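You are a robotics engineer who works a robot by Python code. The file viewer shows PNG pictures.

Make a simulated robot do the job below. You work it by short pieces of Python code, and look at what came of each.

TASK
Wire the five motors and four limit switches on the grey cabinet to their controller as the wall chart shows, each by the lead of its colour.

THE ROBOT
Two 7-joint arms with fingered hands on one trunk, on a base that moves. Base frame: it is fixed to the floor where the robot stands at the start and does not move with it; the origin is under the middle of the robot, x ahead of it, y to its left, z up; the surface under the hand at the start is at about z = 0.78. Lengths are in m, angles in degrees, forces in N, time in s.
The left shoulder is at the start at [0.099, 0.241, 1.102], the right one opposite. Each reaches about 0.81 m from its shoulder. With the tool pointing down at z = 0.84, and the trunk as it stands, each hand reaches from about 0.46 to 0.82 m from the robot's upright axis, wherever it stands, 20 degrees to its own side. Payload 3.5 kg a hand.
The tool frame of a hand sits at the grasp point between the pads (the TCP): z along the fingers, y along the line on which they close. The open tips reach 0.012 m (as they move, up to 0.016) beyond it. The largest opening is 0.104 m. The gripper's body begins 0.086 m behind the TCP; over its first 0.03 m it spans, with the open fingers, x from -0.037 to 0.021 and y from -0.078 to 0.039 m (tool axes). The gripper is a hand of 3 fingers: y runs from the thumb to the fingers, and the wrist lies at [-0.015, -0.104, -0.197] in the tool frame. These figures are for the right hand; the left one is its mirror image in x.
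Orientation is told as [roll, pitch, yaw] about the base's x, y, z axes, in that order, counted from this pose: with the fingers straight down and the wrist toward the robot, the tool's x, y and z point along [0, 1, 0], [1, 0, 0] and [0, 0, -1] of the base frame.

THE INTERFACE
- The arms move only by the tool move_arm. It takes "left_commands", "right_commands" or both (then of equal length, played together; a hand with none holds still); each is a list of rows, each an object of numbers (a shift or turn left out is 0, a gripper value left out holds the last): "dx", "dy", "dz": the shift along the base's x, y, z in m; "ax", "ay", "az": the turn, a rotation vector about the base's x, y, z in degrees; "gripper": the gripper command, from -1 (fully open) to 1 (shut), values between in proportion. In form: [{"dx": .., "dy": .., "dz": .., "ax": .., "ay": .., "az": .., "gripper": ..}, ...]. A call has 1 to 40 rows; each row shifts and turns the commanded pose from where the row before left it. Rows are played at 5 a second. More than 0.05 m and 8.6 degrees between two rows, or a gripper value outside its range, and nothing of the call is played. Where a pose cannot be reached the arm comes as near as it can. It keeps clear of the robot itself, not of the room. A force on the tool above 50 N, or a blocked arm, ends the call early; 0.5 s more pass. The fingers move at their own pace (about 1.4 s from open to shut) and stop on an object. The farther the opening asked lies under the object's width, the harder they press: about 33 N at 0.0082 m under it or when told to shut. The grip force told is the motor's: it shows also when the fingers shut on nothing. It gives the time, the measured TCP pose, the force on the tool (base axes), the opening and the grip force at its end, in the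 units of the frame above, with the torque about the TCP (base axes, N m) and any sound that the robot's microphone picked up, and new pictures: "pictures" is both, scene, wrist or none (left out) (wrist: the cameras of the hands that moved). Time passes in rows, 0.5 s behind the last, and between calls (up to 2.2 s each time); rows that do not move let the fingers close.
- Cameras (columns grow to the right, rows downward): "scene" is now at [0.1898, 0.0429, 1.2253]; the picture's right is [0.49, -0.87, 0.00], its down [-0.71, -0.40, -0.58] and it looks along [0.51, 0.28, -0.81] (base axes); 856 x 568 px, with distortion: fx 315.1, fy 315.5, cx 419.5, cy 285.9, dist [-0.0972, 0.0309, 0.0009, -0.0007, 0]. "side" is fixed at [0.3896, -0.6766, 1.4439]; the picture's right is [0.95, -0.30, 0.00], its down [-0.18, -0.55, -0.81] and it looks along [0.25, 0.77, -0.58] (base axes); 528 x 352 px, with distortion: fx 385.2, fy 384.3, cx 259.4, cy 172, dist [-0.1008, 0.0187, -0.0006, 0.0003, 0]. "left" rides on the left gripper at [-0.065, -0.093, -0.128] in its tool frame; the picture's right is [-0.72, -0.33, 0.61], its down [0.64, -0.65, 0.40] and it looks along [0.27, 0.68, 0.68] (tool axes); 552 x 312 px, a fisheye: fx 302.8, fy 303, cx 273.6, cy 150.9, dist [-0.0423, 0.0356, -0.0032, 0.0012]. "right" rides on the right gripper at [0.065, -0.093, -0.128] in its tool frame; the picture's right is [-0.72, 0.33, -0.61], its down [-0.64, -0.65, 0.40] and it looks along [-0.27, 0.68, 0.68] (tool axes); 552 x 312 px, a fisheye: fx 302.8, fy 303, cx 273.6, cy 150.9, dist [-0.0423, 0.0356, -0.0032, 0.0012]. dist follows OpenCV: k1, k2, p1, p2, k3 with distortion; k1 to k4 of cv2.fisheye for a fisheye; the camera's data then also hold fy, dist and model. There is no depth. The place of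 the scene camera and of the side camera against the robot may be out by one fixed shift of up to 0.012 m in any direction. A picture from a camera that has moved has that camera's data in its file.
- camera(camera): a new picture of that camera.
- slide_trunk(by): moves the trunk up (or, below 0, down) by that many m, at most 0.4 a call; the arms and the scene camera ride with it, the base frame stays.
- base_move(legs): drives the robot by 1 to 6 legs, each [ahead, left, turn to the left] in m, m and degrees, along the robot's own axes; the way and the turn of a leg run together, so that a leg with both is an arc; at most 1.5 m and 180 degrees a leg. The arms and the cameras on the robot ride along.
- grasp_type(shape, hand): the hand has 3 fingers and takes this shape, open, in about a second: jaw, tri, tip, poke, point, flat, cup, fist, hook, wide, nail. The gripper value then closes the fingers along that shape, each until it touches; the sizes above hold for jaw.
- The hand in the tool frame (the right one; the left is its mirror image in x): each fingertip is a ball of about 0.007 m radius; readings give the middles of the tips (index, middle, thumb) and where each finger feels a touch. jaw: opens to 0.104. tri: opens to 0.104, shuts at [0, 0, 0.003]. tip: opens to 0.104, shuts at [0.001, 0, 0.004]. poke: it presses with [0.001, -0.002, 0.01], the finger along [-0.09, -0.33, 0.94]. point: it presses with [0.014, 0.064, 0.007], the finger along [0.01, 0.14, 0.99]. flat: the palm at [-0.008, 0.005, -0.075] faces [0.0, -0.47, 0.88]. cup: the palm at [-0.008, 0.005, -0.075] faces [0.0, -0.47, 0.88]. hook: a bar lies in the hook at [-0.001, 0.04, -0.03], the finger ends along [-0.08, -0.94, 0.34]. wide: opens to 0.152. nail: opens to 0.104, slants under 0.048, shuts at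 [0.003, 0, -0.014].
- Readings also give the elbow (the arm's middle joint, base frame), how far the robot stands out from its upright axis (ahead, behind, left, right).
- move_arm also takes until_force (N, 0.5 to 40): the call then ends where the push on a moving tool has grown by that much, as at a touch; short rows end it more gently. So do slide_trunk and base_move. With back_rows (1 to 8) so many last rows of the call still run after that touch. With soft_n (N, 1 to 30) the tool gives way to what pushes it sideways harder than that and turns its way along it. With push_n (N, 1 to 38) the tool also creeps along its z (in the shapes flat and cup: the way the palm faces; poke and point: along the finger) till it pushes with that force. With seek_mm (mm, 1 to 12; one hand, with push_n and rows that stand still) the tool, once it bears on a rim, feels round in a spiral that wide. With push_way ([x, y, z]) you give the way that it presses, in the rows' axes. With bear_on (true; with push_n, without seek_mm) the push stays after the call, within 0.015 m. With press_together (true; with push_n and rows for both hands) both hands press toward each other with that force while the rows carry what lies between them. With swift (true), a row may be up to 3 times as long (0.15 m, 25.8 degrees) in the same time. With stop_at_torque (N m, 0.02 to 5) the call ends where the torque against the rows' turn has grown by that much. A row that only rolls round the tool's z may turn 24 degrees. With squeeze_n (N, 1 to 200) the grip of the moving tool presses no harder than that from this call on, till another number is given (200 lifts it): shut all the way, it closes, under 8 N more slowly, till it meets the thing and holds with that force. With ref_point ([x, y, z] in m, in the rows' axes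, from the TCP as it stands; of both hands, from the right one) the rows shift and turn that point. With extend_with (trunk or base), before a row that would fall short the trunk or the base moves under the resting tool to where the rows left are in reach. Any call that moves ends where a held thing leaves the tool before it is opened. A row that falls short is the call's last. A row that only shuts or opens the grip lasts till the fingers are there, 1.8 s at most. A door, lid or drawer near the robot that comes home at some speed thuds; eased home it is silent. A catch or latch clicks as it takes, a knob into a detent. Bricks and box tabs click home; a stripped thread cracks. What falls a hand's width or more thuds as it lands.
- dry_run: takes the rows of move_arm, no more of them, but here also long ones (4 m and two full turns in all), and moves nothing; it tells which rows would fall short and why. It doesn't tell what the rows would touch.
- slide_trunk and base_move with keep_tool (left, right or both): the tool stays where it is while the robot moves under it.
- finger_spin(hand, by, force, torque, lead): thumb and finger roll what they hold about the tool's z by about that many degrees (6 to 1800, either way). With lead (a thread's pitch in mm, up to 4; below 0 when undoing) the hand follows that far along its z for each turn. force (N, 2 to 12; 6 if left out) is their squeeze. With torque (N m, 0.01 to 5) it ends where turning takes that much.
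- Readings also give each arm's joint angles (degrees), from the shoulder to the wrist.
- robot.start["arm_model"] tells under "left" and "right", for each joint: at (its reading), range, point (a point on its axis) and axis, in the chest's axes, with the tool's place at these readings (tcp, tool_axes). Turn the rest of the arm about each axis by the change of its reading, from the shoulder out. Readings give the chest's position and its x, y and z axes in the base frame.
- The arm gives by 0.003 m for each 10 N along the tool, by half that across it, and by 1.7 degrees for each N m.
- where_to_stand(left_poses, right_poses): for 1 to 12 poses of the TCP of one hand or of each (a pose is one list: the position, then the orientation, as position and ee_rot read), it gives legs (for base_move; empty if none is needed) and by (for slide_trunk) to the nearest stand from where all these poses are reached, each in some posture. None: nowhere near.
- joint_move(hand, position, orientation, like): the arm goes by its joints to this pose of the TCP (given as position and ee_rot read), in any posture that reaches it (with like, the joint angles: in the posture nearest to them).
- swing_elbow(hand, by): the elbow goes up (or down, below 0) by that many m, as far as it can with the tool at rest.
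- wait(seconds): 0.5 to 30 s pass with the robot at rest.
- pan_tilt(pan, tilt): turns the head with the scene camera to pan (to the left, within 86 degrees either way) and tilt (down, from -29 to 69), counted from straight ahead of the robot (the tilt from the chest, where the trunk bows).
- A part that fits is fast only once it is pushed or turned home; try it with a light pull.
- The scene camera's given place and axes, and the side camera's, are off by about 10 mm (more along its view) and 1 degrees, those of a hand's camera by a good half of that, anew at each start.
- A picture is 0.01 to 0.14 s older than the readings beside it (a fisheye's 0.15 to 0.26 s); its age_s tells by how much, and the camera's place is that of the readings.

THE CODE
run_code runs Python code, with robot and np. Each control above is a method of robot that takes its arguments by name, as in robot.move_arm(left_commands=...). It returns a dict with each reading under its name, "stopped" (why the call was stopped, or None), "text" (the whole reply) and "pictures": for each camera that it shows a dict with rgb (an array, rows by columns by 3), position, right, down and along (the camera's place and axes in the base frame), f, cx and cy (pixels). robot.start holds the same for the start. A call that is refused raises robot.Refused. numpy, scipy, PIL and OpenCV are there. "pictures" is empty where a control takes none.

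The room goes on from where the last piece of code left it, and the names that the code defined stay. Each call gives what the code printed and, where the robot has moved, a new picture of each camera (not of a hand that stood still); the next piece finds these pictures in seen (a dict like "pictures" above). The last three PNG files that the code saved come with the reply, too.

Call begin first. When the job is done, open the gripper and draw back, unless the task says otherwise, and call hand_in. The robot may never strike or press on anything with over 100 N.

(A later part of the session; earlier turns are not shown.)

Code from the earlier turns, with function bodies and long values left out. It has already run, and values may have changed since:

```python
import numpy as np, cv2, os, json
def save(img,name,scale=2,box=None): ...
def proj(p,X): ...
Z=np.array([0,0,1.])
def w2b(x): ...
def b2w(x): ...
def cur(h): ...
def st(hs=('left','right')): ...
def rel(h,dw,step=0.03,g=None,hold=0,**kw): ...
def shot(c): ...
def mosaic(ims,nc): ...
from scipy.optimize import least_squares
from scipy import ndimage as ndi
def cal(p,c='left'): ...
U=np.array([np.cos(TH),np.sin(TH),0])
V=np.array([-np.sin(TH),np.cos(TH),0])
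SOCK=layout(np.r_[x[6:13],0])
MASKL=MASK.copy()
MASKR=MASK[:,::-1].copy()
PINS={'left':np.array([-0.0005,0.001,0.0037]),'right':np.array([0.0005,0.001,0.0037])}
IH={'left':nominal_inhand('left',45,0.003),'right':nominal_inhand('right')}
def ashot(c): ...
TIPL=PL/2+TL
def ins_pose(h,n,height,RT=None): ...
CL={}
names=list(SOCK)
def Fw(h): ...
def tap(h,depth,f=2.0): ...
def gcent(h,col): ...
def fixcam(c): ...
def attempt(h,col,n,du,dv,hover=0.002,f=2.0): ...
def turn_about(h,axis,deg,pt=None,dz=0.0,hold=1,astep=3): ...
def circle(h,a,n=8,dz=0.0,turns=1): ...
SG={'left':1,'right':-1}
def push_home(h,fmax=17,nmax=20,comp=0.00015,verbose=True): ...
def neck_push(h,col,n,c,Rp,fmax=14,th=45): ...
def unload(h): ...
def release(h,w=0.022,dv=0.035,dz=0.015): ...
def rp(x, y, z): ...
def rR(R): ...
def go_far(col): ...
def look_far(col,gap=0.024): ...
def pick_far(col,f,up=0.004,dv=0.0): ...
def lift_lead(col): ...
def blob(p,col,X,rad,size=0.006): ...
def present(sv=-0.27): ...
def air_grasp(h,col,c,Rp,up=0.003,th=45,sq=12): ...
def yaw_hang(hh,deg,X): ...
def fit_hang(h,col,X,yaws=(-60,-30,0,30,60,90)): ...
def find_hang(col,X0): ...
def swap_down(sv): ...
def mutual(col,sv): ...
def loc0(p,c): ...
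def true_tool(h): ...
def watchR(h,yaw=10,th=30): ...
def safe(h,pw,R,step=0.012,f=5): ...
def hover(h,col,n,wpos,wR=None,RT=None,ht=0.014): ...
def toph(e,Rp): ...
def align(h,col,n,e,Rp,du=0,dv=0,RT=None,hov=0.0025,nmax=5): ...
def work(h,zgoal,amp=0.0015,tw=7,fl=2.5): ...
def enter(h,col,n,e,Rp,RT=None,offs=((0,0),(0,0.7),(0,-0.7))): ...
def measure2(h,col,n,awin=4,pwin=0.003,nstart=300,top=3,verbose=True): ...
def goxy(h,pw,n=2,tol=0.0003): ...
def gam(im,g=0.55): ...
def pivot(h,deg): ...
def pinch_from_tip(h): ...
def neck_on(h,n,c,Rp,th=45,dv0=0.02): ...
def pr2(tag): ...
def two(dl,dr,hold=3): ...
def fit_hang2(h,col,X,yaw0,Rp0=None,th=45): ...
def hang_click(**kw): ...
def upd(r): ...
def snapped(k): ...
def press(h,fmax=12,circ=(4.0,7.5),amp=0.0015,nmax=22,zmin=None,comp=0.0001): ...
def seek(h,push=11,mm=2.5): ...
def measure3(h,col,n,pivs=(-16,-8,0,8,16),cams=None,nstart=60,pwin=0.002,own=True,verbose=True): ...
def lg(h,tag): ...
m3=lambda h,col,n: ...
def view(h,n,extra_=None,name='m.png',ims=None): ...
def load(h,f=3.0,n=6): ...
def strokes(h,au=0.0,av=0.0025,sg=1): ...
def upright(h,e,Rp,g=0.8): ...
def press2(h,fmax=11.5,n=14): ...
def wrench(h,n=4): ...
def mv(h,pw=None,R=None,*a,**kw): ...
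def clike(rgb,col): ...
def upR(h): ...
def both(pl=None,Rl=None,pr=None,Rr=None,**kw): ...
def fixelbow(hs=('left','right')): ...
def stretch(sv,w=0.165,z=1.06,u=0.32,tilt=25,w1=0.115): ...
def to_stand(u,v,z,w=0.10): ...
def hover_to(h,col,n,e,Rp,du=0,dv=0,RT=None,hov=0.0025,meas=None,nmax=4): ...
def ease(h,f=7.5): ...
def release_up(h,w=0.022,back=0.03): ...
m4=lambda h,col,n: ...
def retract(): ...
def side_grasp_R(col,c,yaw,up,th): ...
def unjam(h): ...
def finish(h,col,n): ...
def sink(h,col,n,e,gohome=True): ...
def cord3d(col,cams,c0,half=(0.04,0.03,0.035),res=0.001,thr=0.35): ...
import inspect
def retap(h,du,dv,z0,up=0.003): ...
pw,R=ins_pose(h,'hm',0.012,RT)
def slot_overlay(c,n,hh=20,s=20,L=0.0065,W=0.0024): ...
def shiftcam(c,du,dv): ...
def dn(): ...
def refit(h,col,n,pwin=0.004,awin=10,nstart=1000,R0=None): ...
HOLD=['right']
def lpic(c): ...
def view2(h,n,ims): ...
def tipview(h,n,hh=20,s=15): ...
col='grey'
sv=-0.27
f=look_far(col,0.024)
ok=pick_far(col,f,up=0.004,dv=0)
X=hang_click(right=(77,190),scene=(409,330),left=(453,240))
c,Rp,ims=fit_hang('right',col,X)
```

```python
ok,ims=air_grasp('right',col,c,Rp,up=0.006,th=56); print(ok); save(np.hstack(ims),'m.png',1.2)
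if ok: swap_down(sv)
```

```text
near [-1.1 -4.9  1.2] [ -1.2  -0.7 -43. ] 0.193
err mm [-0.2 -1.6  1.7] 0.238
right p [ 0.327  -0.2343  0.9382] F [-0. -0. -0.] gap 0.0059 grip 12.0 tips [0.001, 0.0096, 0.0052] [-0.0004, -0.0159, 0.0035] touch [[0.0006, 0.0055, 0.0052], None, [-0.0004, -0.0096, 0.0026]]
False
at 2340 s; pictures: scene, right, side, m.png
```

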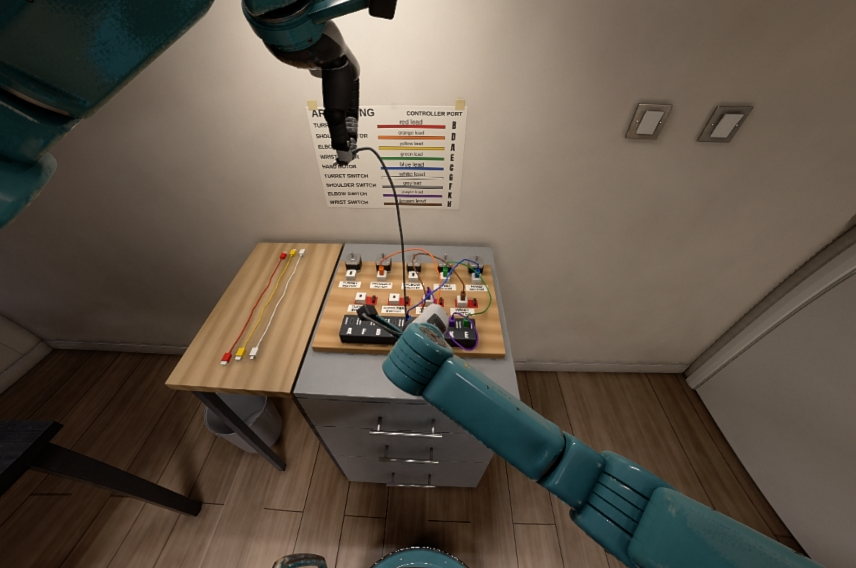

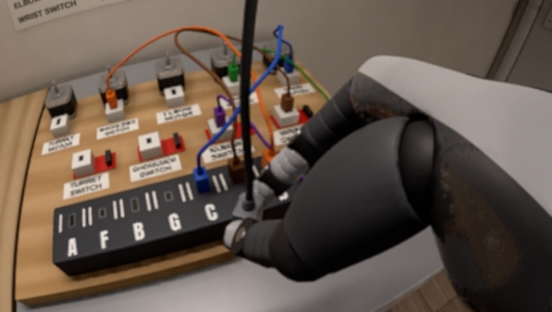

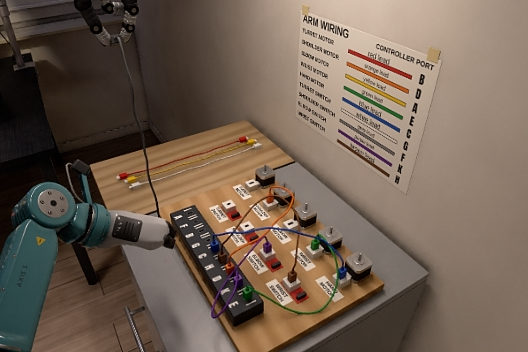

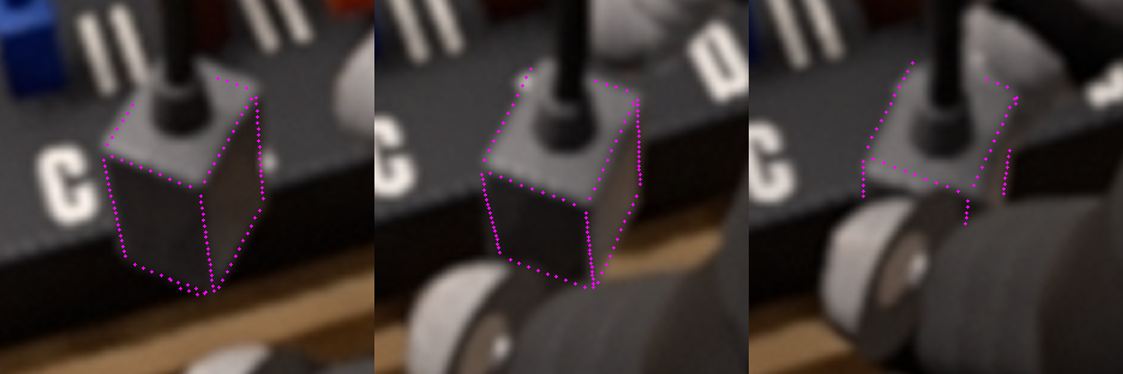

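```python
IH['right']=(IH['right'][0]+np.array([0,-0.0025,0]),IH['right'][1])
swap_down(sv)
```

```text
right p [ 0.3004 -0.3602  1.2893] F [-0.2 -0.3 -0. ] gap 0.0064 grip 11.9 tips [0.0009, 0.0104, 0.0052] [0.0026, -0.0137, 0.0026] touch [[0.0018, 0.0069, 0.0057], None, [0.0024, -0.0093, 0.0024]]
right p [ 0.3003 -0.3602  1.2892] F [-0.  -0.  -0.2] gap 0.0072 grip 12.5 tips [0.0013, 0.0094, 0.0046] [0.0006, -0.0146, 0.0029] touch [[0.0008, 0.0049, 0.0043], None, [0.0011, -0.0098, 0.003]]
at 2362 s; pictures: scene, right, left, side
```

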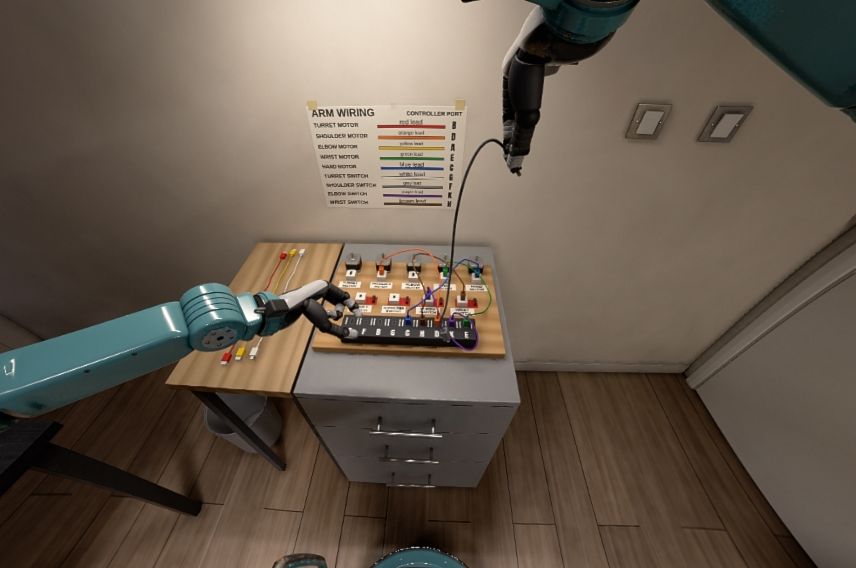

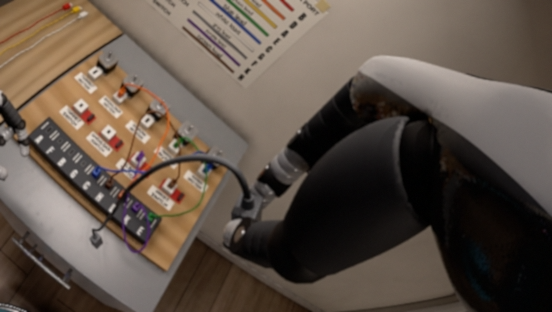

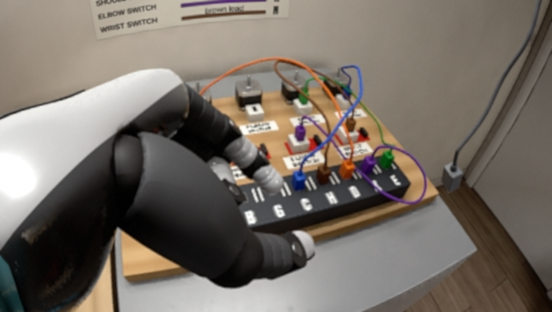

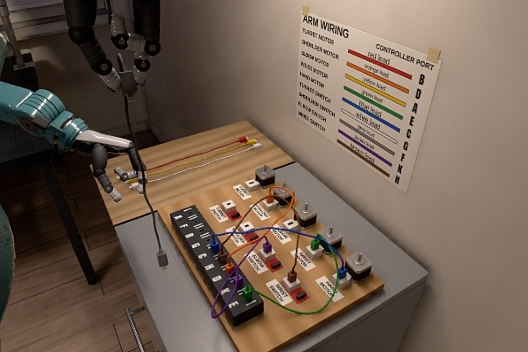

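```python
X=hang_click(left=(452,178),scene=(445,336),right=(96,240))
c,Rp,ims=fit_hang('left',col,X); save(np.hstack(ims),'m.png',1.5)
```

```text
[ 0.3028 -0.3039  0.9567] [array([-0.4,  1.4]), array([ 0.6, -1. ]), array([-0.6,  0.2])]
[ 0.3036 -0.3052  0.9576] [-23.5   0.6  -7. ] [(0.299, -7.0), (0.299, -6.9), (0.299, -7.0), (0.203, 84.8)] [ 0.  -0.2]
at 2366 s; pictures: scene, left, side, m.png
```

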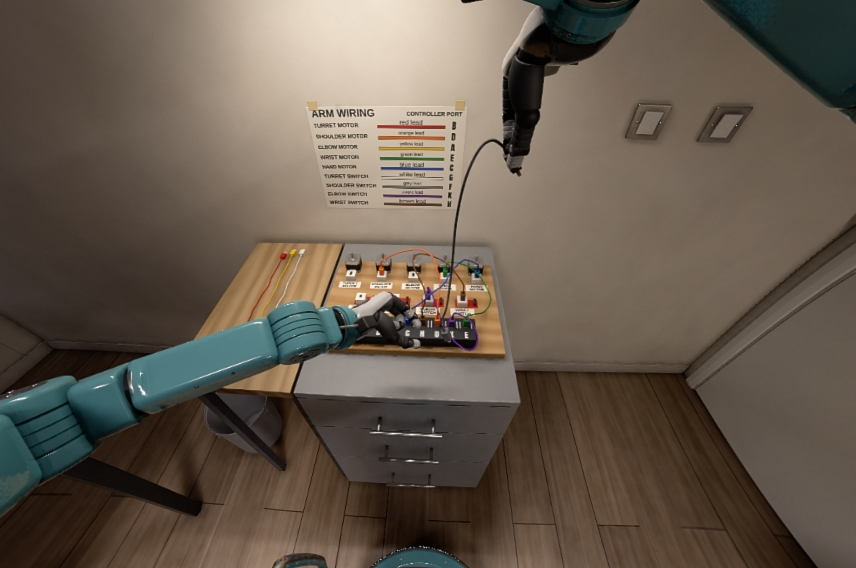

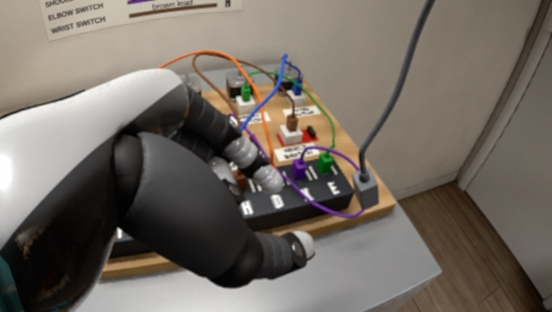

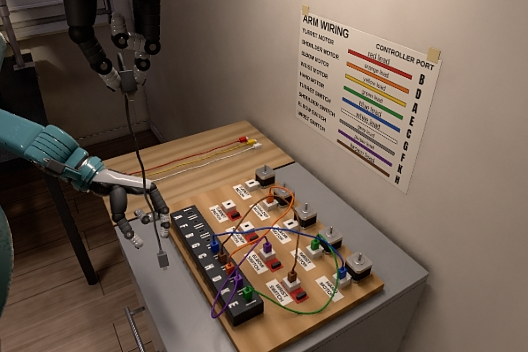

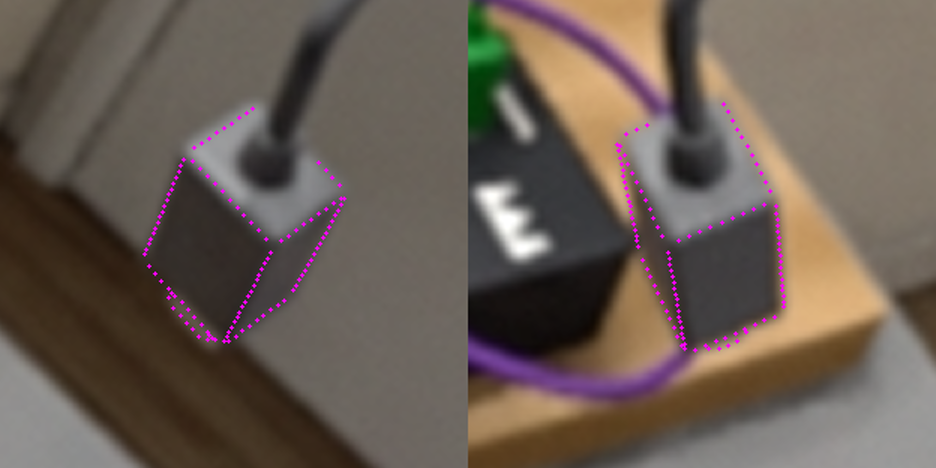

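```python
ok,ims=air_grasp('left',col,c,Rp,up=0.006,th=52); print(ok); save(np.hstack(ims),'a.png',1.0)
if ok:
    ims=mutual(col,sv); save(mosaic(ims,3),'m.png',1)
```

```text
near [ 0.6 -1.3  0.5] [-24.7   0.6  -4.8] 0.28
err mm [ 0.6  1.7 -0.1] 0.315
left p [ 0.3045 -0.3012  0.9649] F [-0.   0.1 -0. ] gap 0.0095 grip 12.2 tips [-0.0012, 0.0088, 0.0039] [0.0002, -0.0149, 0.0029] touch [[-0.0001, 0.0052, 0.0032], None, [-0.0004, -0.0098, 0.0025]]
True
left in hand: centre (uvz mm from TCP) [-1.7 -0.5 -4.7] angles [-1.1 -2.1 -3.9] tip [ -1.   -0.9 -24.1] [0.267, 0.266, 0.207, 0.205] [ 0.1 -0.1  1.1 -0.1]
right in hand: centre (uvz mm from TCP) [-0.2  4.1 -5.3] angles [7.8 1.5 3.8] tip [ -0.8   6.7 -24.6] [0.178, 0.176, 0.174, 0.16] [ 0.2  0.2 -0.5 -0.3]
at 2380 s; pictures: scene, right, left, side, a.png, m.png
```

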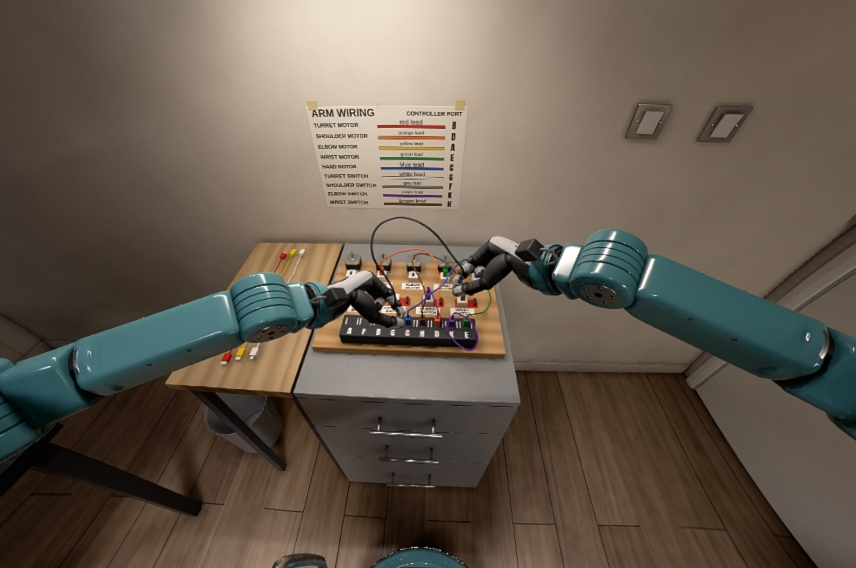

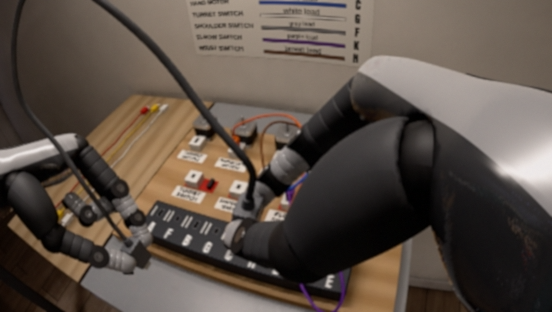

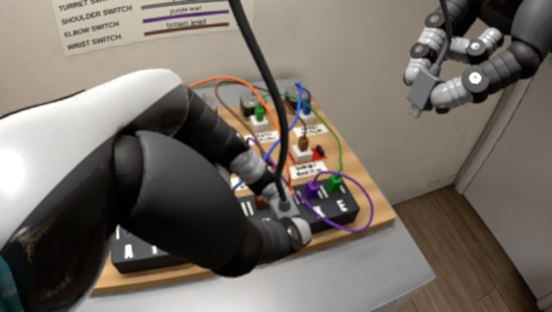

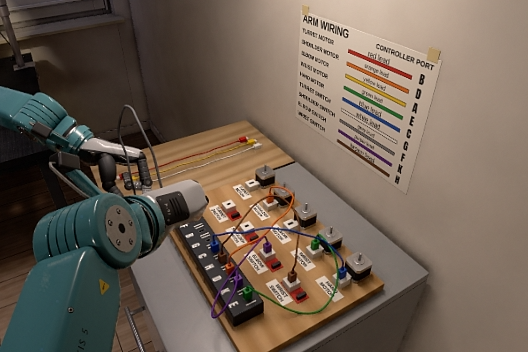

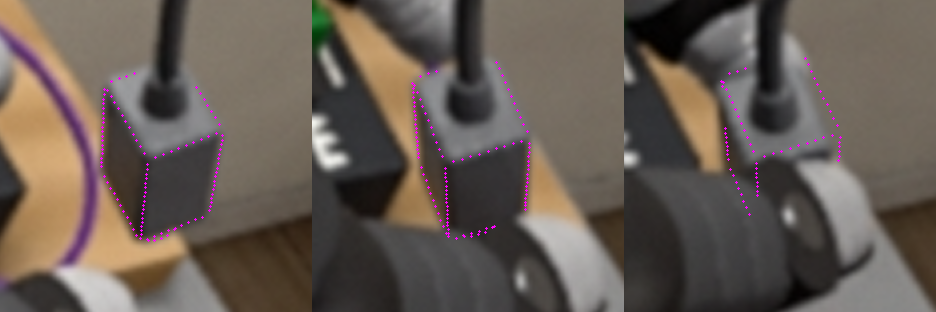

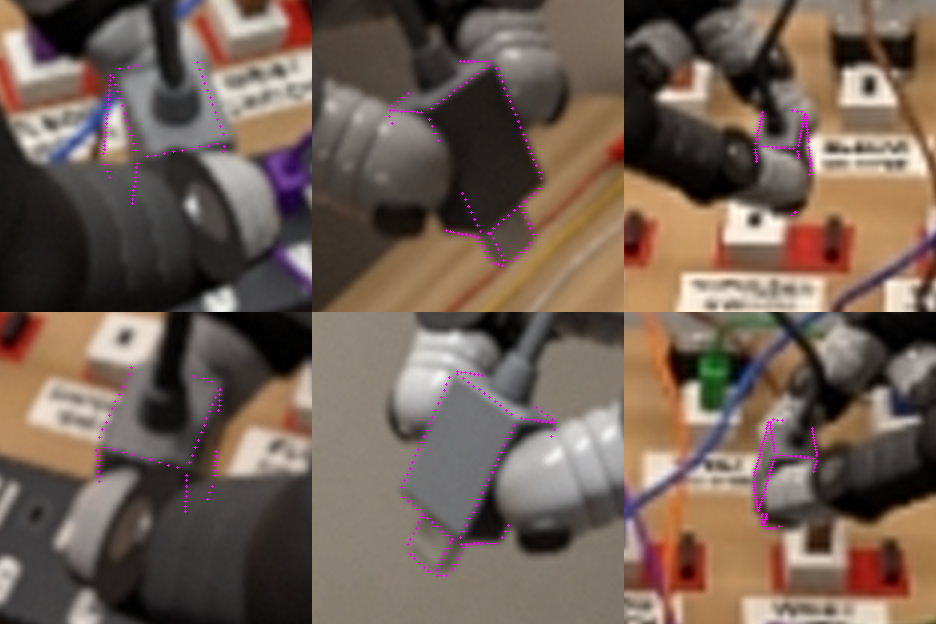

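```python
to_stand(-0.06,-0.15,1.18); HOLD[:]=[]
print(MASKR.shape, PINS, names)
```

```text
left w [ 0.4092 -0.0537  1.1004] rot [-45.2, -0.2, 13.3] F [ 0.  -0.3 -0.1] gap 0.0091 grip 12.1 q [78, 59, -55, 131, 68, -60, 88] elb [0.19 0.33 1.13]
right w [ 0.4083 -0.2527  1.0998] rot [45.0, 0.0, 13.3] F [-0.4  0.5  0. ] gap 0.0068 grip 11.9 q [78, 58, -54, 130, 68, -61, 88] elb [ 0.19 -0.64  1.13]
stand [-0.0609 -0.1527 -0.0276  1.1801] t 2387.3
(312, 552) {'left': array([-0.0005,  0.001 ,  0.0037]), 'right': array([0.0005, 0.001 , 0.0037])} ['tm', 'sm', 'em', 'wm', 'hm', 'ts', 'ss', 'es', 'ws', 'A', 'F', 'B', 'G', 'C', 'H', 'D', 'K', 'E', 'let_A', 'bar_A', 'let_F', 'bar_F', 'let_B', 'bar_B', 'let_G', 'bar_G', 'let_C', 'bar_C', 'let_H', 'bar_H', 'let_D', 'bar_D', 'let_K', 'bar_K', 'let_E', 'labRtm', 'labLsm', 'labRsm', 'labLem', 'labRem', 'labLwm', 'labRwm', 'labLhm', 'labRhm', 'labLts', 'labRts', 'labLss', 'labRss', 'labLes', 'labRes', 'labLws', 'labRws']
at 2387 s; pictures: scene, right, left, side
```

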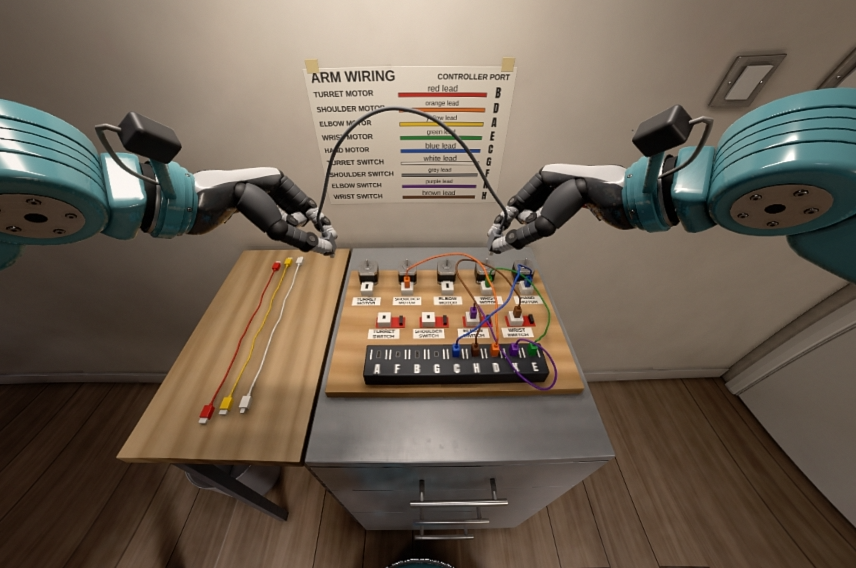

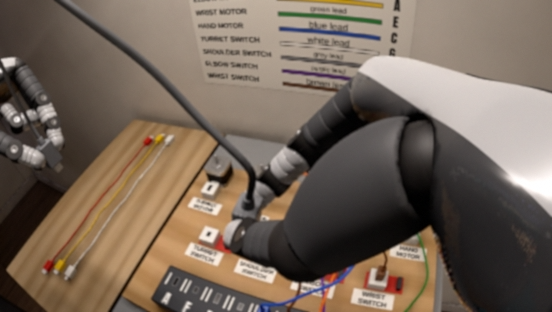

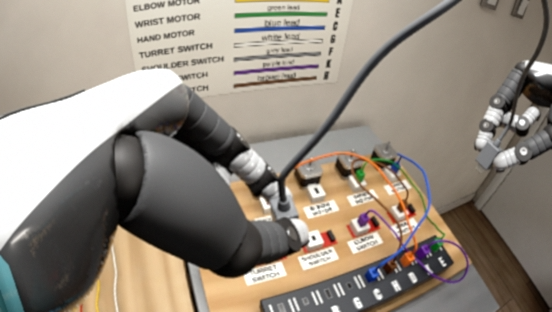

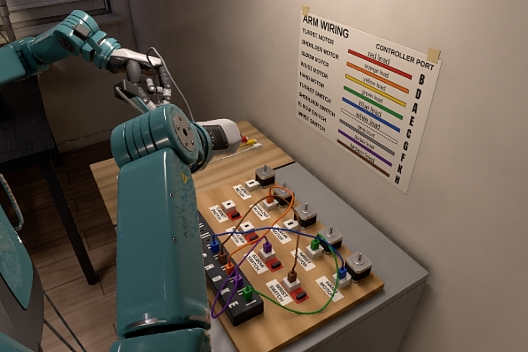

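```python
from scipy.interpolate import BSpline
def cordmask(p,col):
    rgb=p['rgb'].astype(np.float32); L=clike(p['rgb'],col)
    if col in('orange','brown'):
        hsv=cv2.cvtColor(p['rgb'],cv2.COLOR_RGB2HSV).astype(np.float32); g=hsv[...,2]
        if col=='brown': L=((cv2.medianBlur(g.astype(np.uint8),9)-g)>18)&(hsv[...,1]>70)&(hsv[...,0]<18)&(g<150)
        else: L=(hsv[...,0]<14)&(hsv[...,0]>4)&(hsv[...,1]>140)&(g>130)
    return L>0.4
def trace(col,n1,n2,ps,L=0.33,ntry=40,seed=0):
    rg=np.random.default_rng(seed); K=9; kn=np.r_[[0]*3,np.linspace(0,1,K-2),[1]*3]; B=BSpline.design_matrix(np.linspace(0,1,60),kn,3).toarray()
    DT=[ndi.distance_transform_edt(~cordmask(p,col)) for p in ps]; a=SOCK[n1]+[0,0,0.028]; b=SOCK[n2]+[0,0,0.028]
    def cp(x): return np.r_[[a,a+[0,0,0.012]],x.reshape(-1,3),[b+[0,0,0.012],b]]
    def res(x):
        P=B@cp(x); r=[]
        for p,D in zip(ps,DT):
            uv=proj(p,w2b(P)); d=ndi.map_coordinates(D,[uv[:,1],uv[:,0]],order=1,mode='nearest'); r.append(np.sqrt(np.log1p((d/2.5)**2)))
        s=np.linalg.norm(np.diff(P,axis=0),axis=1)
        return np.r_[np.concatenate(r),(s.sum()-L)/0.015,np.diff(P,2,axis=0).ravel()/0.003]
    best=[]
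    for i in range(ntry):
        t=np.linspace(0,1,K-2)[1:-1,None]; dirn=rg.normal(size=3)*[1,1,0.3]+[0,0,1]; dirn/=np.linalg.norm(dirn); hh=np.sqrt(max((L/2)**2-np.sum((a-b)**2)/4,0.03**2))*0.85
        x0=(a+(b-a)*t+np.sin(np.pi*t)**0.7*dirn*hh+rg.normal(size=(5,3))*0.008).ravel(); s=least_squares(res,x0,x_scale=0.01,max_nfev=40); best.append((s.cost,s.x))
    best.sort(key=lambda a:a[0]); P=B@cp(best[0][1]); print(col,[round(b_[0]) for b_ in best[:3]],'len %.3f'%np.linalg.norm(np.diff(P,axis=0),axis=1).sum()); print((P[5:-3:7]*1e3).round(0).tolist()); return P
ps=[lpic('scene')[1],lpic('left')[1],cal(shot('side'),'side')]
CORD={}
for cc,n1,n2 in(('blue','C','hm'),('orange','sm','D'),('brown','ws','H'),('purple','es','K')): CORD[cc]=trace(cc,n1,n2,ps)
def draw_cords(p,s=2):
    im=cv2.resize(p['rgb'],None,fx=s,fy=s,interpolation=cv2.INTER_CUBIC)
    for cc,P in CORD.items():
        for a in proj(p,w2b(P)): cv2.circle(im,(int((a[0]+.5)*s),int((a[1]+.5)*s)),1,(0,255,255),-1)
    return im
save(np.hstack([draw_cords(ps[0],3)[690:1230,1150:1750],draw_cords(ps[1],3)[390:930,850:1450],draw_cords(ps[2],3)[480:1020,580:1180]]),'m.png',0.8)
```

```text
blue [33, 33, 33] len 0.360
[[426.0, -228.0, 882.0], [424.0, -237.0, 899.0], [425.0, -247.0, 909.0], [443.0, -280.0, 934.0], [474.0, -311.0, 953.0], [517.0, -329.0, 949.0], [571.0, -352.0, 919.0], [609.0, -388.0, 875.0]]
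orange [44, 45, 47] len 0.352
[[620.0, -150.0, 873.0], [621.0, -203.0, 904.0], [604.0, -248.0, 918.0], [578.0, -269.0, 925.0], [550.0, -280.0, 924.0], [520.0, -290.0, 916.0], [479.0, -292.0, 906.0], [439.0, -291.0, 884.0]]
brown [24, 30, 32] len 0.351
[[541.0, -351.0, 871.0], [568.0, -315.0, 903.0], [575.0, -267.0, 924.0], [578.0, -256.0, 929.0], [571.0, -243.0, 928.0], [541.0, -227.0, 930.0], [487.0, -247.0, 927.0], [440.0, -258.0, 892.0]]
purple [42, 42, 47] len 0.347
[[496.0, -256.0, 882.0], [429.0, -257.0, 904.0], [410.0, -305.0, 859.0], [402.0, -317.0, 840.0], [382.0, -327.0, 838.0], [370.0, -339.0, 834.0], [398.0, -316.0, 843.0], [423.0, -317.0, 865.0]]
at 2387 s; pictures: m.png
```

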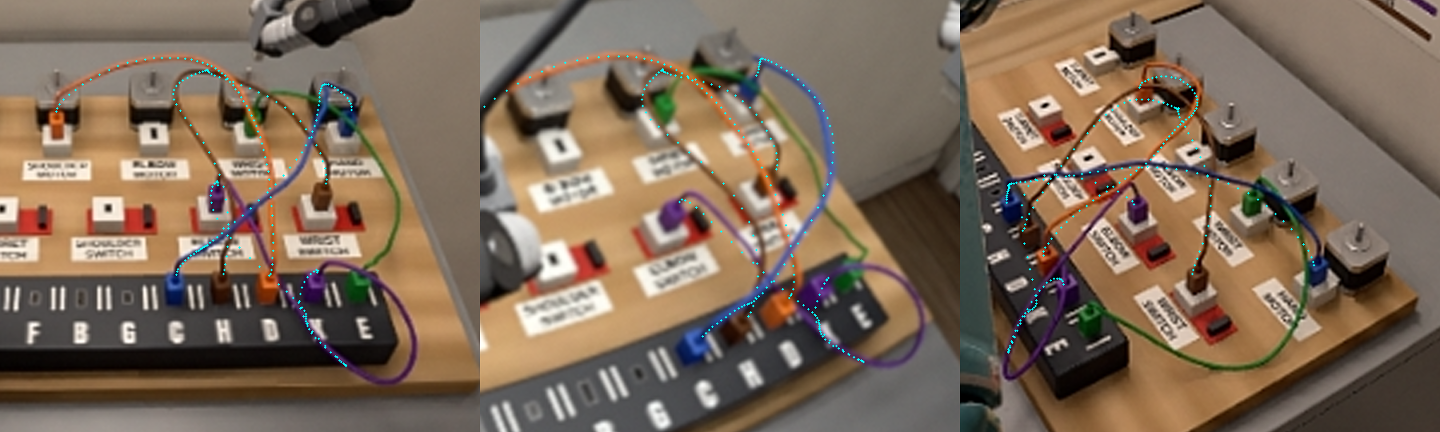

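```python
del CORD['purple']
CAMT={'right':np.array([0.065,-0.093,-0.128]),'left':np.array([-0.065,-0.093,-0.128])}
def fake_cam(o,pw,R):
    p=ashot(o) if ('pp',o) not in CL else CL[('pp',o)][0]
    if ('pp',o) not in CL: CL[('pp',o)]=(p,)+tuple(cur(o))
    p,tp,tR=CL[('pp',o)]; D=R@tR.T; q=dict(p); q['position']=w2b(pw)+D@(p['position']-tp)
    for k in('right','down','along'): q[k]=D@p[k]
    return q
def body_caps(o,pw,R,y=0.012):
    s=1 if o=='right' else -1
    loc=[((0,y,0.0035),(0,y+0.012,-0.014),0.0075),((0,y+0.012,-0.018),(0,y+0.022,-0.045),0.009),((0,y+0.022,-0.045),(0,0.02,-0.09),0.012),((0,-y,0.003),(0,-y-0.015,-0.009),0.0082),((0,-y-0.015,-0.009),(0,-y-0.022,-0.035),0.0092),((0,-y-0.022,-0.045),(0,-0.03,-0.08),0.016),((-0.012*s,-0.004,-0.052),(-0.017*s,0.03,-0.04),0.009),((-0.017*s,0.03,-0.04),(-0.017*s,0.02,-0.09),0.01),((-0.008*s,0.0,-0.09),(-0.012*s,-0.05,-0.14),0.03),((-0.012*s,-0.05,-0.14),(-0.015*s,-0.104,-0.197),0.04)]
    p=w2b(pw); return [(p+R@np.array(a),p+R@np.array(b),r) for a,b,r in loc]
def clear_of(caps):
    out={}
    for cc,P in CORD.items():
        Pb=w2b(P); d=1
        for a,b,r in caps:
            t=np.clip((Pb-a)@(b-a)/np.sum((b-a)**2),0,1); d=min(d,np.linalg.norm(Pb-a-t[:,None]*(b-a),axis=1).min()-r-0.002)
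        out[cc]=round(d*1e3)
    return out
def los_clear(cam,n):
    a=w2b(SOCK[n]+[0,0,0.008]); return clear_of([(a,cam,0.0)])
def pick_watch(o,n,us,dvs,zs,yaws=(-10,0,10,20,30),ths=(25,34,43),holding=True,top=6):
    out=[]; M=MASKR if o=='right' else MASKL; DTm=ndi.distance_transform_edt(M==0); S=SOCK[n]
    for u in us:
      for dv in dvs:
        for z in zs:
          for yaw in yaws:
            for th in ths:
                pw=np.array([S[0]+u,S[1]+SG[o]*dv,z]); R=watchR(o,yaw,th); q=fake_cam(o,pw,R); uv=proj(q,w2b(np.array([S,S+[0,0,0.04],S+[-0.012,0,0],S+[0.012,0,0]])))
                if (uv<14).any() or (uv[:,0]>538).any() or (uv[:,1]>285).any(): continue
                m=min(DTm[int(a[1]),int(a[0])] for a in uv)
                if m<12: continue
                caps=body_caps(o,pw,R)
                if holding: caps.append((w2b(pw),w2b(pw)+R@(IH[o][0]+IH[o][1][:,0]*TIPL),0.008))
                cl=clear_of(caps); ls=los_clear(q['position'],n); d=b2w(q['position'])-S; D=np.linalg.norm(d); el=np.degrees(np.arcsin(d[2]/D))
                sc_=D*1e3+max(0,5-min(cl.values()))*3+max(0,12-min(ls.values()))*5+max(0,el-48)*3+max(0,22-m)*1.5
                out.append((round(sc_),pw.round(3).tolist(),yaw,th,uv[0].round(0).tolist(),round(D,3),round(el),round(m),cl,ls))
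    out.sort(key=lambda a:a[0])
    for r_ in out[:top]: print(r_)
    return out
CL.pop(('pp','right'),None); CL.pop(('pp','left'),None)
W=pick_watch('right','F',(-0.05,-0.035,-0.02,0.0),(0.075,0.09,0.11),(0.90,0.915,0.93,0.945))
pw,R=ins_pose('right','ss',0.0); print(clear_of(body_caps('right',pw,R)))
```

```text
(254, [0.377, -0.196, 0.9], -10, 43, [192.0, 202.0], np.float64(0.254), 46, 54, {'blue': 14, 'orange': 58, 'brown': 37}, {'blue': 82, 'orange': 142, 'brown': 112})
(257, [0.377, -0.196, 0.9], 0, 43, [207.0, 192.0], np.float64(0.257), 45, 47, {'blue': 8, 'orange': 57, 'brown': 33}, {'blue': 78, 'orange': 136, 'brown': 107})
(257, [0.392, -0.196, 0.9], 20, 43, [228.0, 188.0], np.float64(0.254), 46, 23, {'blue': 4, 'orange': 45, 'brown': 21}, {'blue': 65, 'orange': 119, 'brown': 92})
(258, [0.377, -0.196, 0.9], -10, 34, [206.0, 214.0], np.float64(0.258), 42, 35, {'blue': 13, 'orange': 54, 'brown': 33}, {'blue': 78, 'orange': 136, 'brown': 107})
(258, [0.392, -0.196, 0.9], -10, 43, [186.0, 216.0], np.float64(0.246), 48, 54, {'blue': 1, 'orange': 51, 'brown': 26}, {'blue': 80, 'orange': 140, 'brown': 110})
(258, [0.392, -0.196, 0.9], 10, 43, [213.0, 196.0], np.float64(0.252), 46, 39, {'blue': 3, 'orange': 50, 'brown': 22}, {'blue': 71, 'orange': 126, 'brown': 98})
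Traceback (most recent call last):
  File "code263", line 44, in <module>
    pw,R=ins_pose('right','ss',0.0); print(clear_of(body_caps('right',pw,R)))
         ~~~~~~~~^^^^^^^^^^^^^^^^^^
  File "code41", line 6, in ins_pose
    return SOCK[n]+[0,0,height]-b2w(R@tip),R
                                ~~~^^^^^^^
  File "code5", line 7, in b2w
    def b2w(x): return np.array(x,float)@W
                       ~~~~~~~~~~~~~~~~~^~
ValueError: setting an array element with a sequence. The requested array has an inhomogeneous shape after 2 dimensions. The detected shape was (443, 10) + inhomogeneous part.
at 2387 s; pictures: none, as the robot has not moved
```

```python
WL=W; W=np.array([U,V,Z]).T
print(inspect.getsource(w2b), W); st()
pw,R=ins_pose('right','ss',0.0); print(clear_of(body_caps('right',pw,R)))
for r_ in WL[6:30]: print(r_[:8],min(r_[8].values()))
```

```text
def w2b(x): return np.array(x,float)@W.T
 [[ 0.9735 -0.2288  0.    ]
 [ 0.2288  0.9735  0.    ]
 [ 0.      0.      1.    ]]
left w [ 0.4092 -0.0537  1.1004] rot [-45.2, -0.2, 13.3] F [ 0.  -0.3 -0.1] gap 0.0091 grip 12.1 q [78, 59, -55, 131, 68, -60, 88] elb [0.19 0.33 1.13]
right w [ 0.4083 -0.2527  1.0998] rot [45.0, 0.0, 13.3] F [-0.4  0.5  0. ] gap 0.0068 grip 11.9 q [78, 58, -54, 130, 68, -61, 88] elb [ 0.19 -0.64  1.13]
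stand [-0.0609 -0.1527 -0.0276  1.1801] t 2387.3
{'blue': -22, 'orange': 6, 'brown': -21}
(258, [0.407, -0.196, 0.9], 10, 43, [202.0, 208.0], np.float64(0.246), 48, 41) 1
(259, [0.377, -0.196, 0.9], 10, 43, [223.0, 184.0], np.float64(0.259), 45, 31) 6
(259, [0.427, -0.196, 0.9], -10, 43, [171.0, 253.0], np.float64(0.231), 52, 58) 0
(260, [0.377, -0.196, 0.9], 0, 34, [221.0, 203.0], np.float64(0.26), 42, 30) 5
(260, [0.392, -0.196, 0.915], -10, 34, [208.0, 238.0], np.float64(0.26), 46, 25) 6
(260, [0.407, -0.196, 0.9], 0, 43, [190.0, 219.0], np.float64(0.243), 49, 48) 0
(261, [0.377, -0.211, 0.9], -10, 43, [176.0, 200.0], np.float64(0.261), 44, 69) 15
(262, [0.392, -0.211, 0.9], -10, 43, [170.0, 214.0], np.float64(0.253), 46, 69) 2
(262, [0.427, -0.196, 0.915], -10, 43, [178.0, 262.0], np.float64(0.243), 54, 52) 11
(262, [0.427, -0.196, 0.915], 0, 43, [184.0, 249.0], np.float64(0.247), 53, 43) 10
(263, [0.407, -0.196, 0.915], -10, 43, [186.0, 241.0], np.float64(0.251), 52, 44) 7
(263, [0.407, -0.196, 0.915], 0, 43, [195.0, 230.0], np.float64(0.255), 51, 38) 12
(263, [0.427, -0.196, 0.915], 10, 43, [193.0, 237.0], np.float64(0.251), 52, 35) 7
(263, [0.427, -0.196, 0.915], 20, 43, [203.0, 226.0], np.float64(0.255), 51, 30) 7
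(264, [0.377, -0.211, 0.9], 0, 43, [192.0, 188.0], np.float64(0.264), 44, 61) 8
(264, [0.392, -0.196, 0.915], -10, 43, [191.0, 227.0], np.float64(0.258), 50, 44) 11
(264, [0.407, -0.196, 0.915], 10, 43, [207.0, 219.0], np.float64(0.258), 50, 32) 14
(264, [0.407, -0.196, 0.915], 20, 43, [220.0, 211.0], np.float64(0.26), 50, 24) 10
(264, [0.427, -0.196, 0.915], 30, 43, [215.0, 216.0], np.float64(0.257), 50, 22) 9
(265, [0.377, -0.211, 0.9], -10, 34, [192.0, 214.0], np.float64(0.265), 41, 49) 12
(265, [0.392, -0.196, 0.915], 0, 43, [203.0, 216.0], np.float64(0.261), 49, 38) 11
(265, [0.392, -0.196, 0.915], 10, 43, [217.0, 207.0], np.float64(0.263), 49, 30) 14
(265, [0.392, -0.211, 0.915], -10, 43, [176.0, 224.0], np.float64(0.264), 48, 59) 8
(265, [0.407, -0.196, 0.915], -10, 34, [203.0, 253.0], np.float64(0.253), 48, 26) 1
at 2387 s; pictures: none, as the robot has not moved
```

```python
h='left'; o='right'; n='F'
pw,R=ins_pose(h,n,0.012); pwo=np.array([0.385,-0.207,0.907]); Ro=watchR(o,0,43)
both(pw+[0,0.01,0.10],R,pwo+[0,-0.02,0.08],Ro,step=0.015,astep=4)
both(pw+[0,0,0.025],R,pwo+[0,0,0.02],Ro,step=0.012,astep=4)
print(safe(o,pwo,Ro,f=3),safe(h,pw,R,f=3)); upd(robot.wait(seconds=0.6)); fixcam(o)
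e,Rp,ims=measure3(h,col,n,pivs=(-8,0,8),pwin=0.003,nstart=150); view(h,n,ims=ims); save(slot_overlay(o,n,s=10,L=0.0045,W=0.002),'a.png',1)
```

```text
True True
fix right 8 [-0.1  0.3 -1.2]
left F tip [-0.6 -1.  11.6] top [ 0.9  1.1 42. ] ang [-4.1  2.7 -1.5] pinch 23.7 [-1, 17, 17] [(0.208, -4.1), (0.207, -3.8), (0.205, -3.7)]
at 2394 s; pictures: scene, right, left, side, m.png, a.png
```

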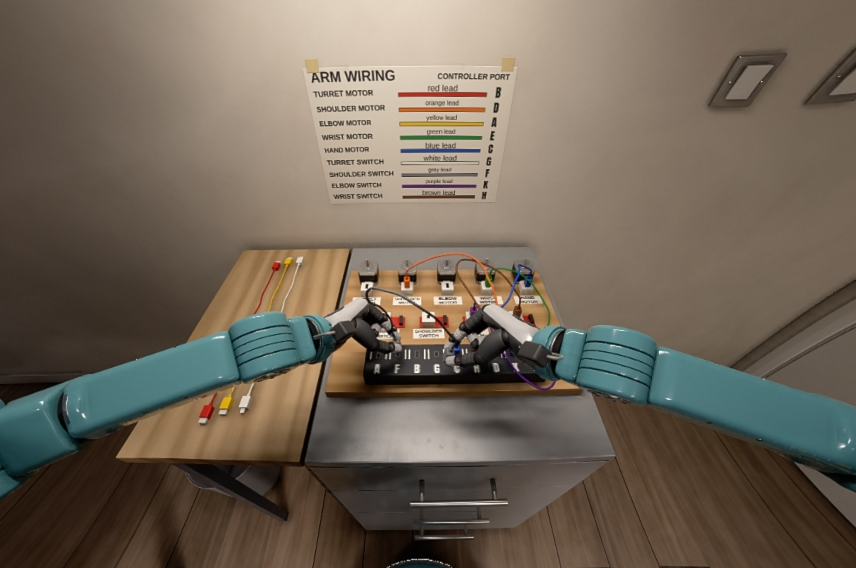

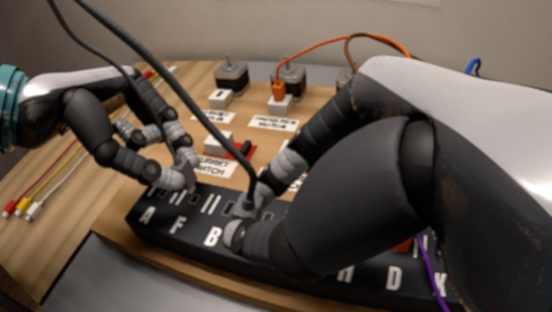

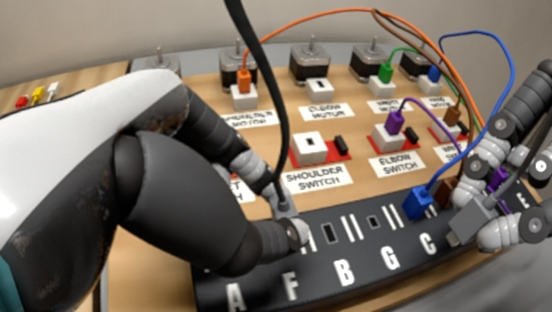

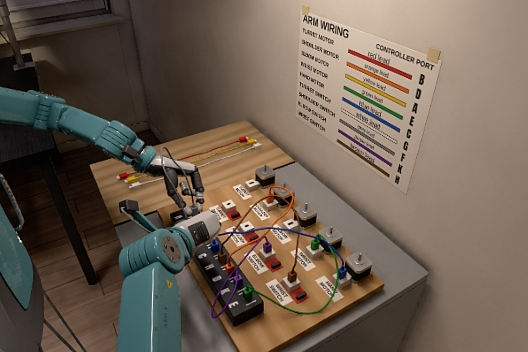

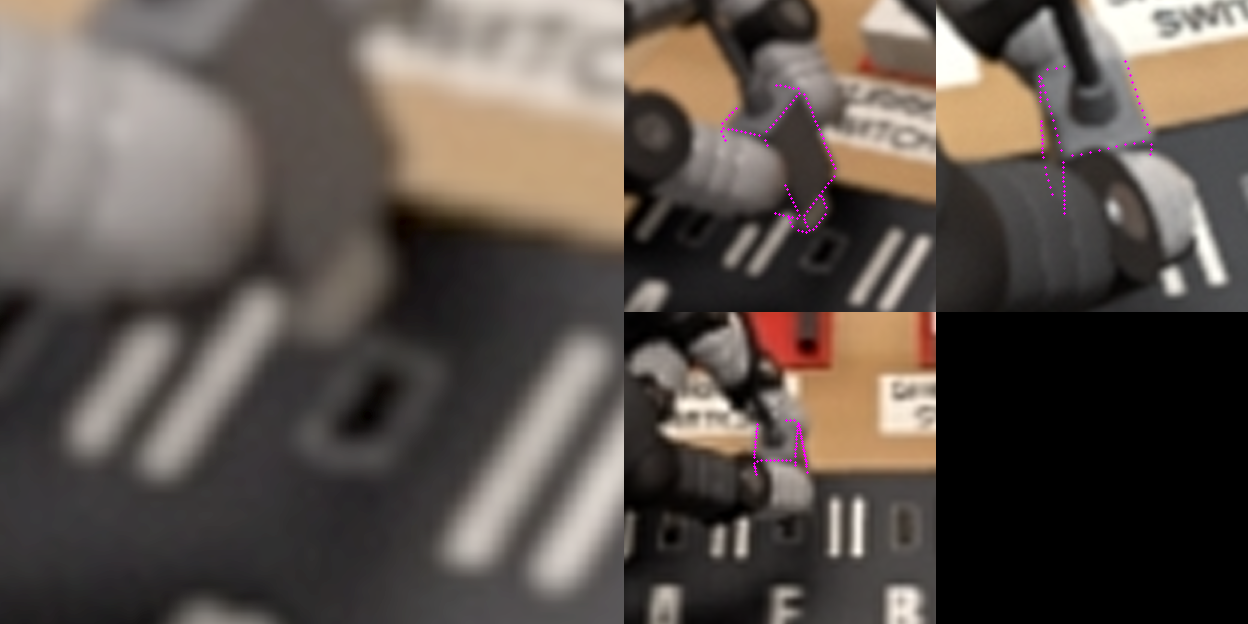

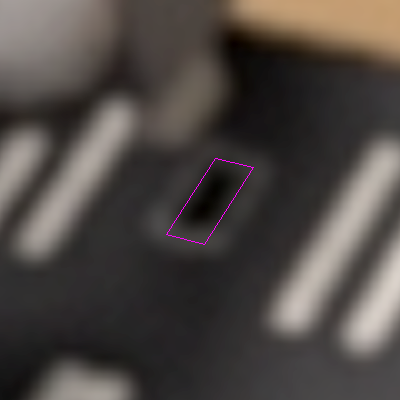

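```python
HOLD[:]=['left']
e,Rp,ims=m3(h,col,n)
e,Rp=hover_to(h,col,n,e,Rp); e,Rp,ims=m3(h,col,n); view(h,n,ims=ims)
```

```text
left F tip [-0.3 -0.5 11.2] top [ 0.8  1.1 41.7] ang [-3.1  2.1 -1.2] pinch 24.0 [-1, 17, 17] [(0.239, -3.1), (0.238, -3.0)]
left F tip [ 0.2 -0.3  2.6] top [ 0.3  0.1 33.1] ang [-0.6  0.3  2.6] pinch 24.9 [-1, 14, 18] [(0.262, -0.6), (0.259, -0.4)]
left F tip [-0.1 -0.6  2.9] top [ 0.  -0.1 33.4] ang [-0.9  0.2  3.3] pinch 24.6 [-1, 14, 18] [(0.267, -0.9), (0.266, -0.9)]
at 2395 s; pictures: scene, left, side, m.png
```

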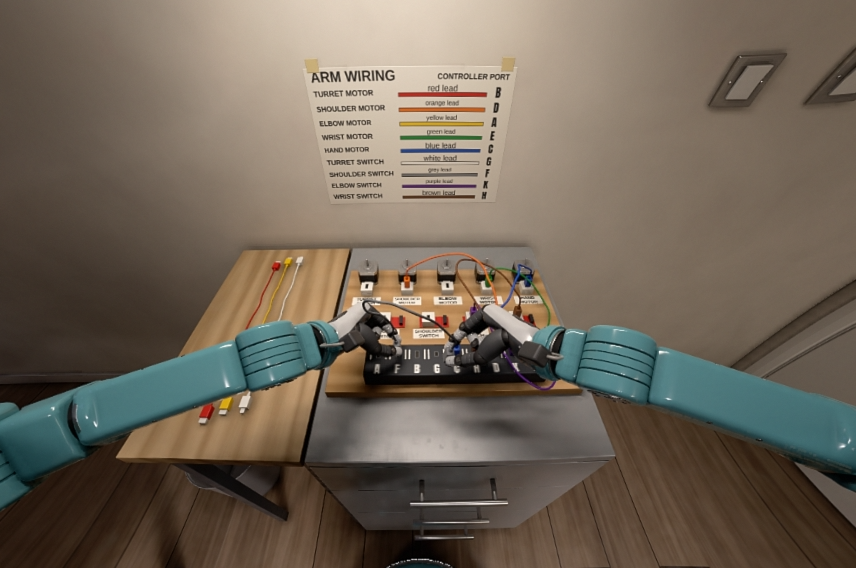

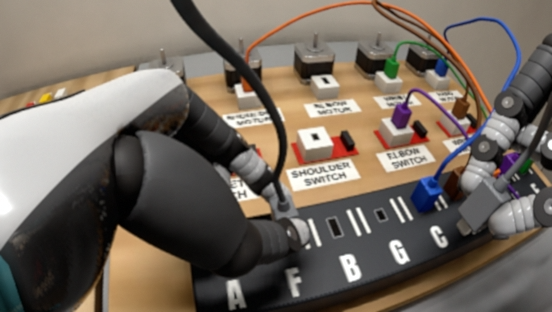

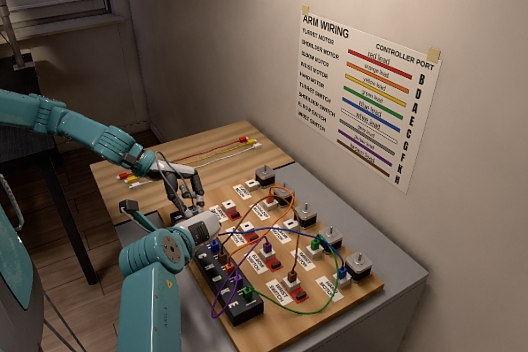

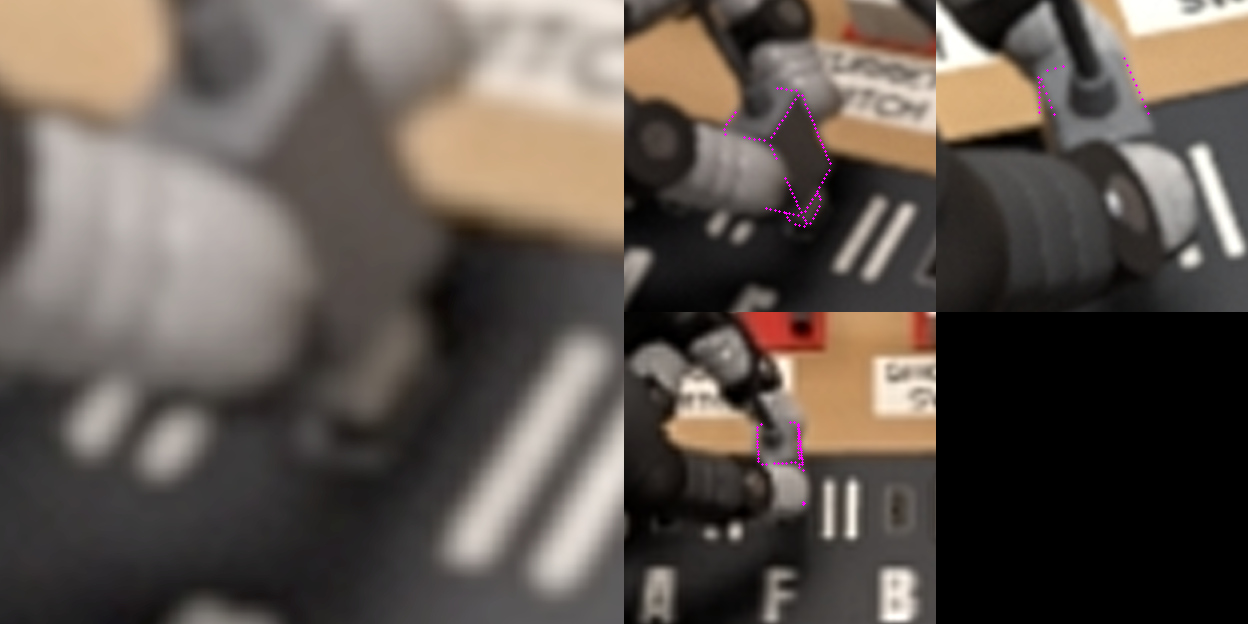

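```python
turn_about(h,Z,-1.5,hold=1); rel(h,(0,0.0004,0),hold=2)
s_,e,Rp,ims=sink(h,col,n,e,True); print(s_); view(h,n,ims=ims)
```

```text
tap 3.6 of 2.9 [ 427.9 -118.9  860.7] F [0.5 0.1 3.9] Tz 0.00
left F tip [-1.3 -0.8 -1.1] top [-0.3  0.3 29.3] ang [-2.   2.   4.6] pinch 23.6 [-1, 13, 18] [(0.249, -2.0), (0.244, -2.1)]
upright dv -0.7 [-0.   0.6  4.5]
strokes [[0.6, 0.1, 2.8], [-0.3, 1.3, 2.8], [0.4, 0.9, 3.0]]
left F tip [-0.3 -0.3 -1.5] top [-0.1 -1.1 29. ] ang [1.6 0.3 3. ] pinch 23.5 [-1, 13, 17] [(0.267, 1.6), (0.265, 1.7)]
strokes [[-1.2, 0.9, 5.7], [1.9, -0.0, 5.2], [0.8, -0.1, 6.1], [0.4, 0.3, 5.6], [0.7, 1.5, 6.0], [0.2, 0.6, 4.3]]
left F tip [-0.1 -0.3 -1.6] top [ 0.4 -0.4 28.9] ang [0.2 0.9 3.5] pinch 22.5 [-1, 13, 16] [(0.259, 0.2), (0.257, 0.3)]
stuck
at 2413 s; pictures: scene, left, side, m.png
```

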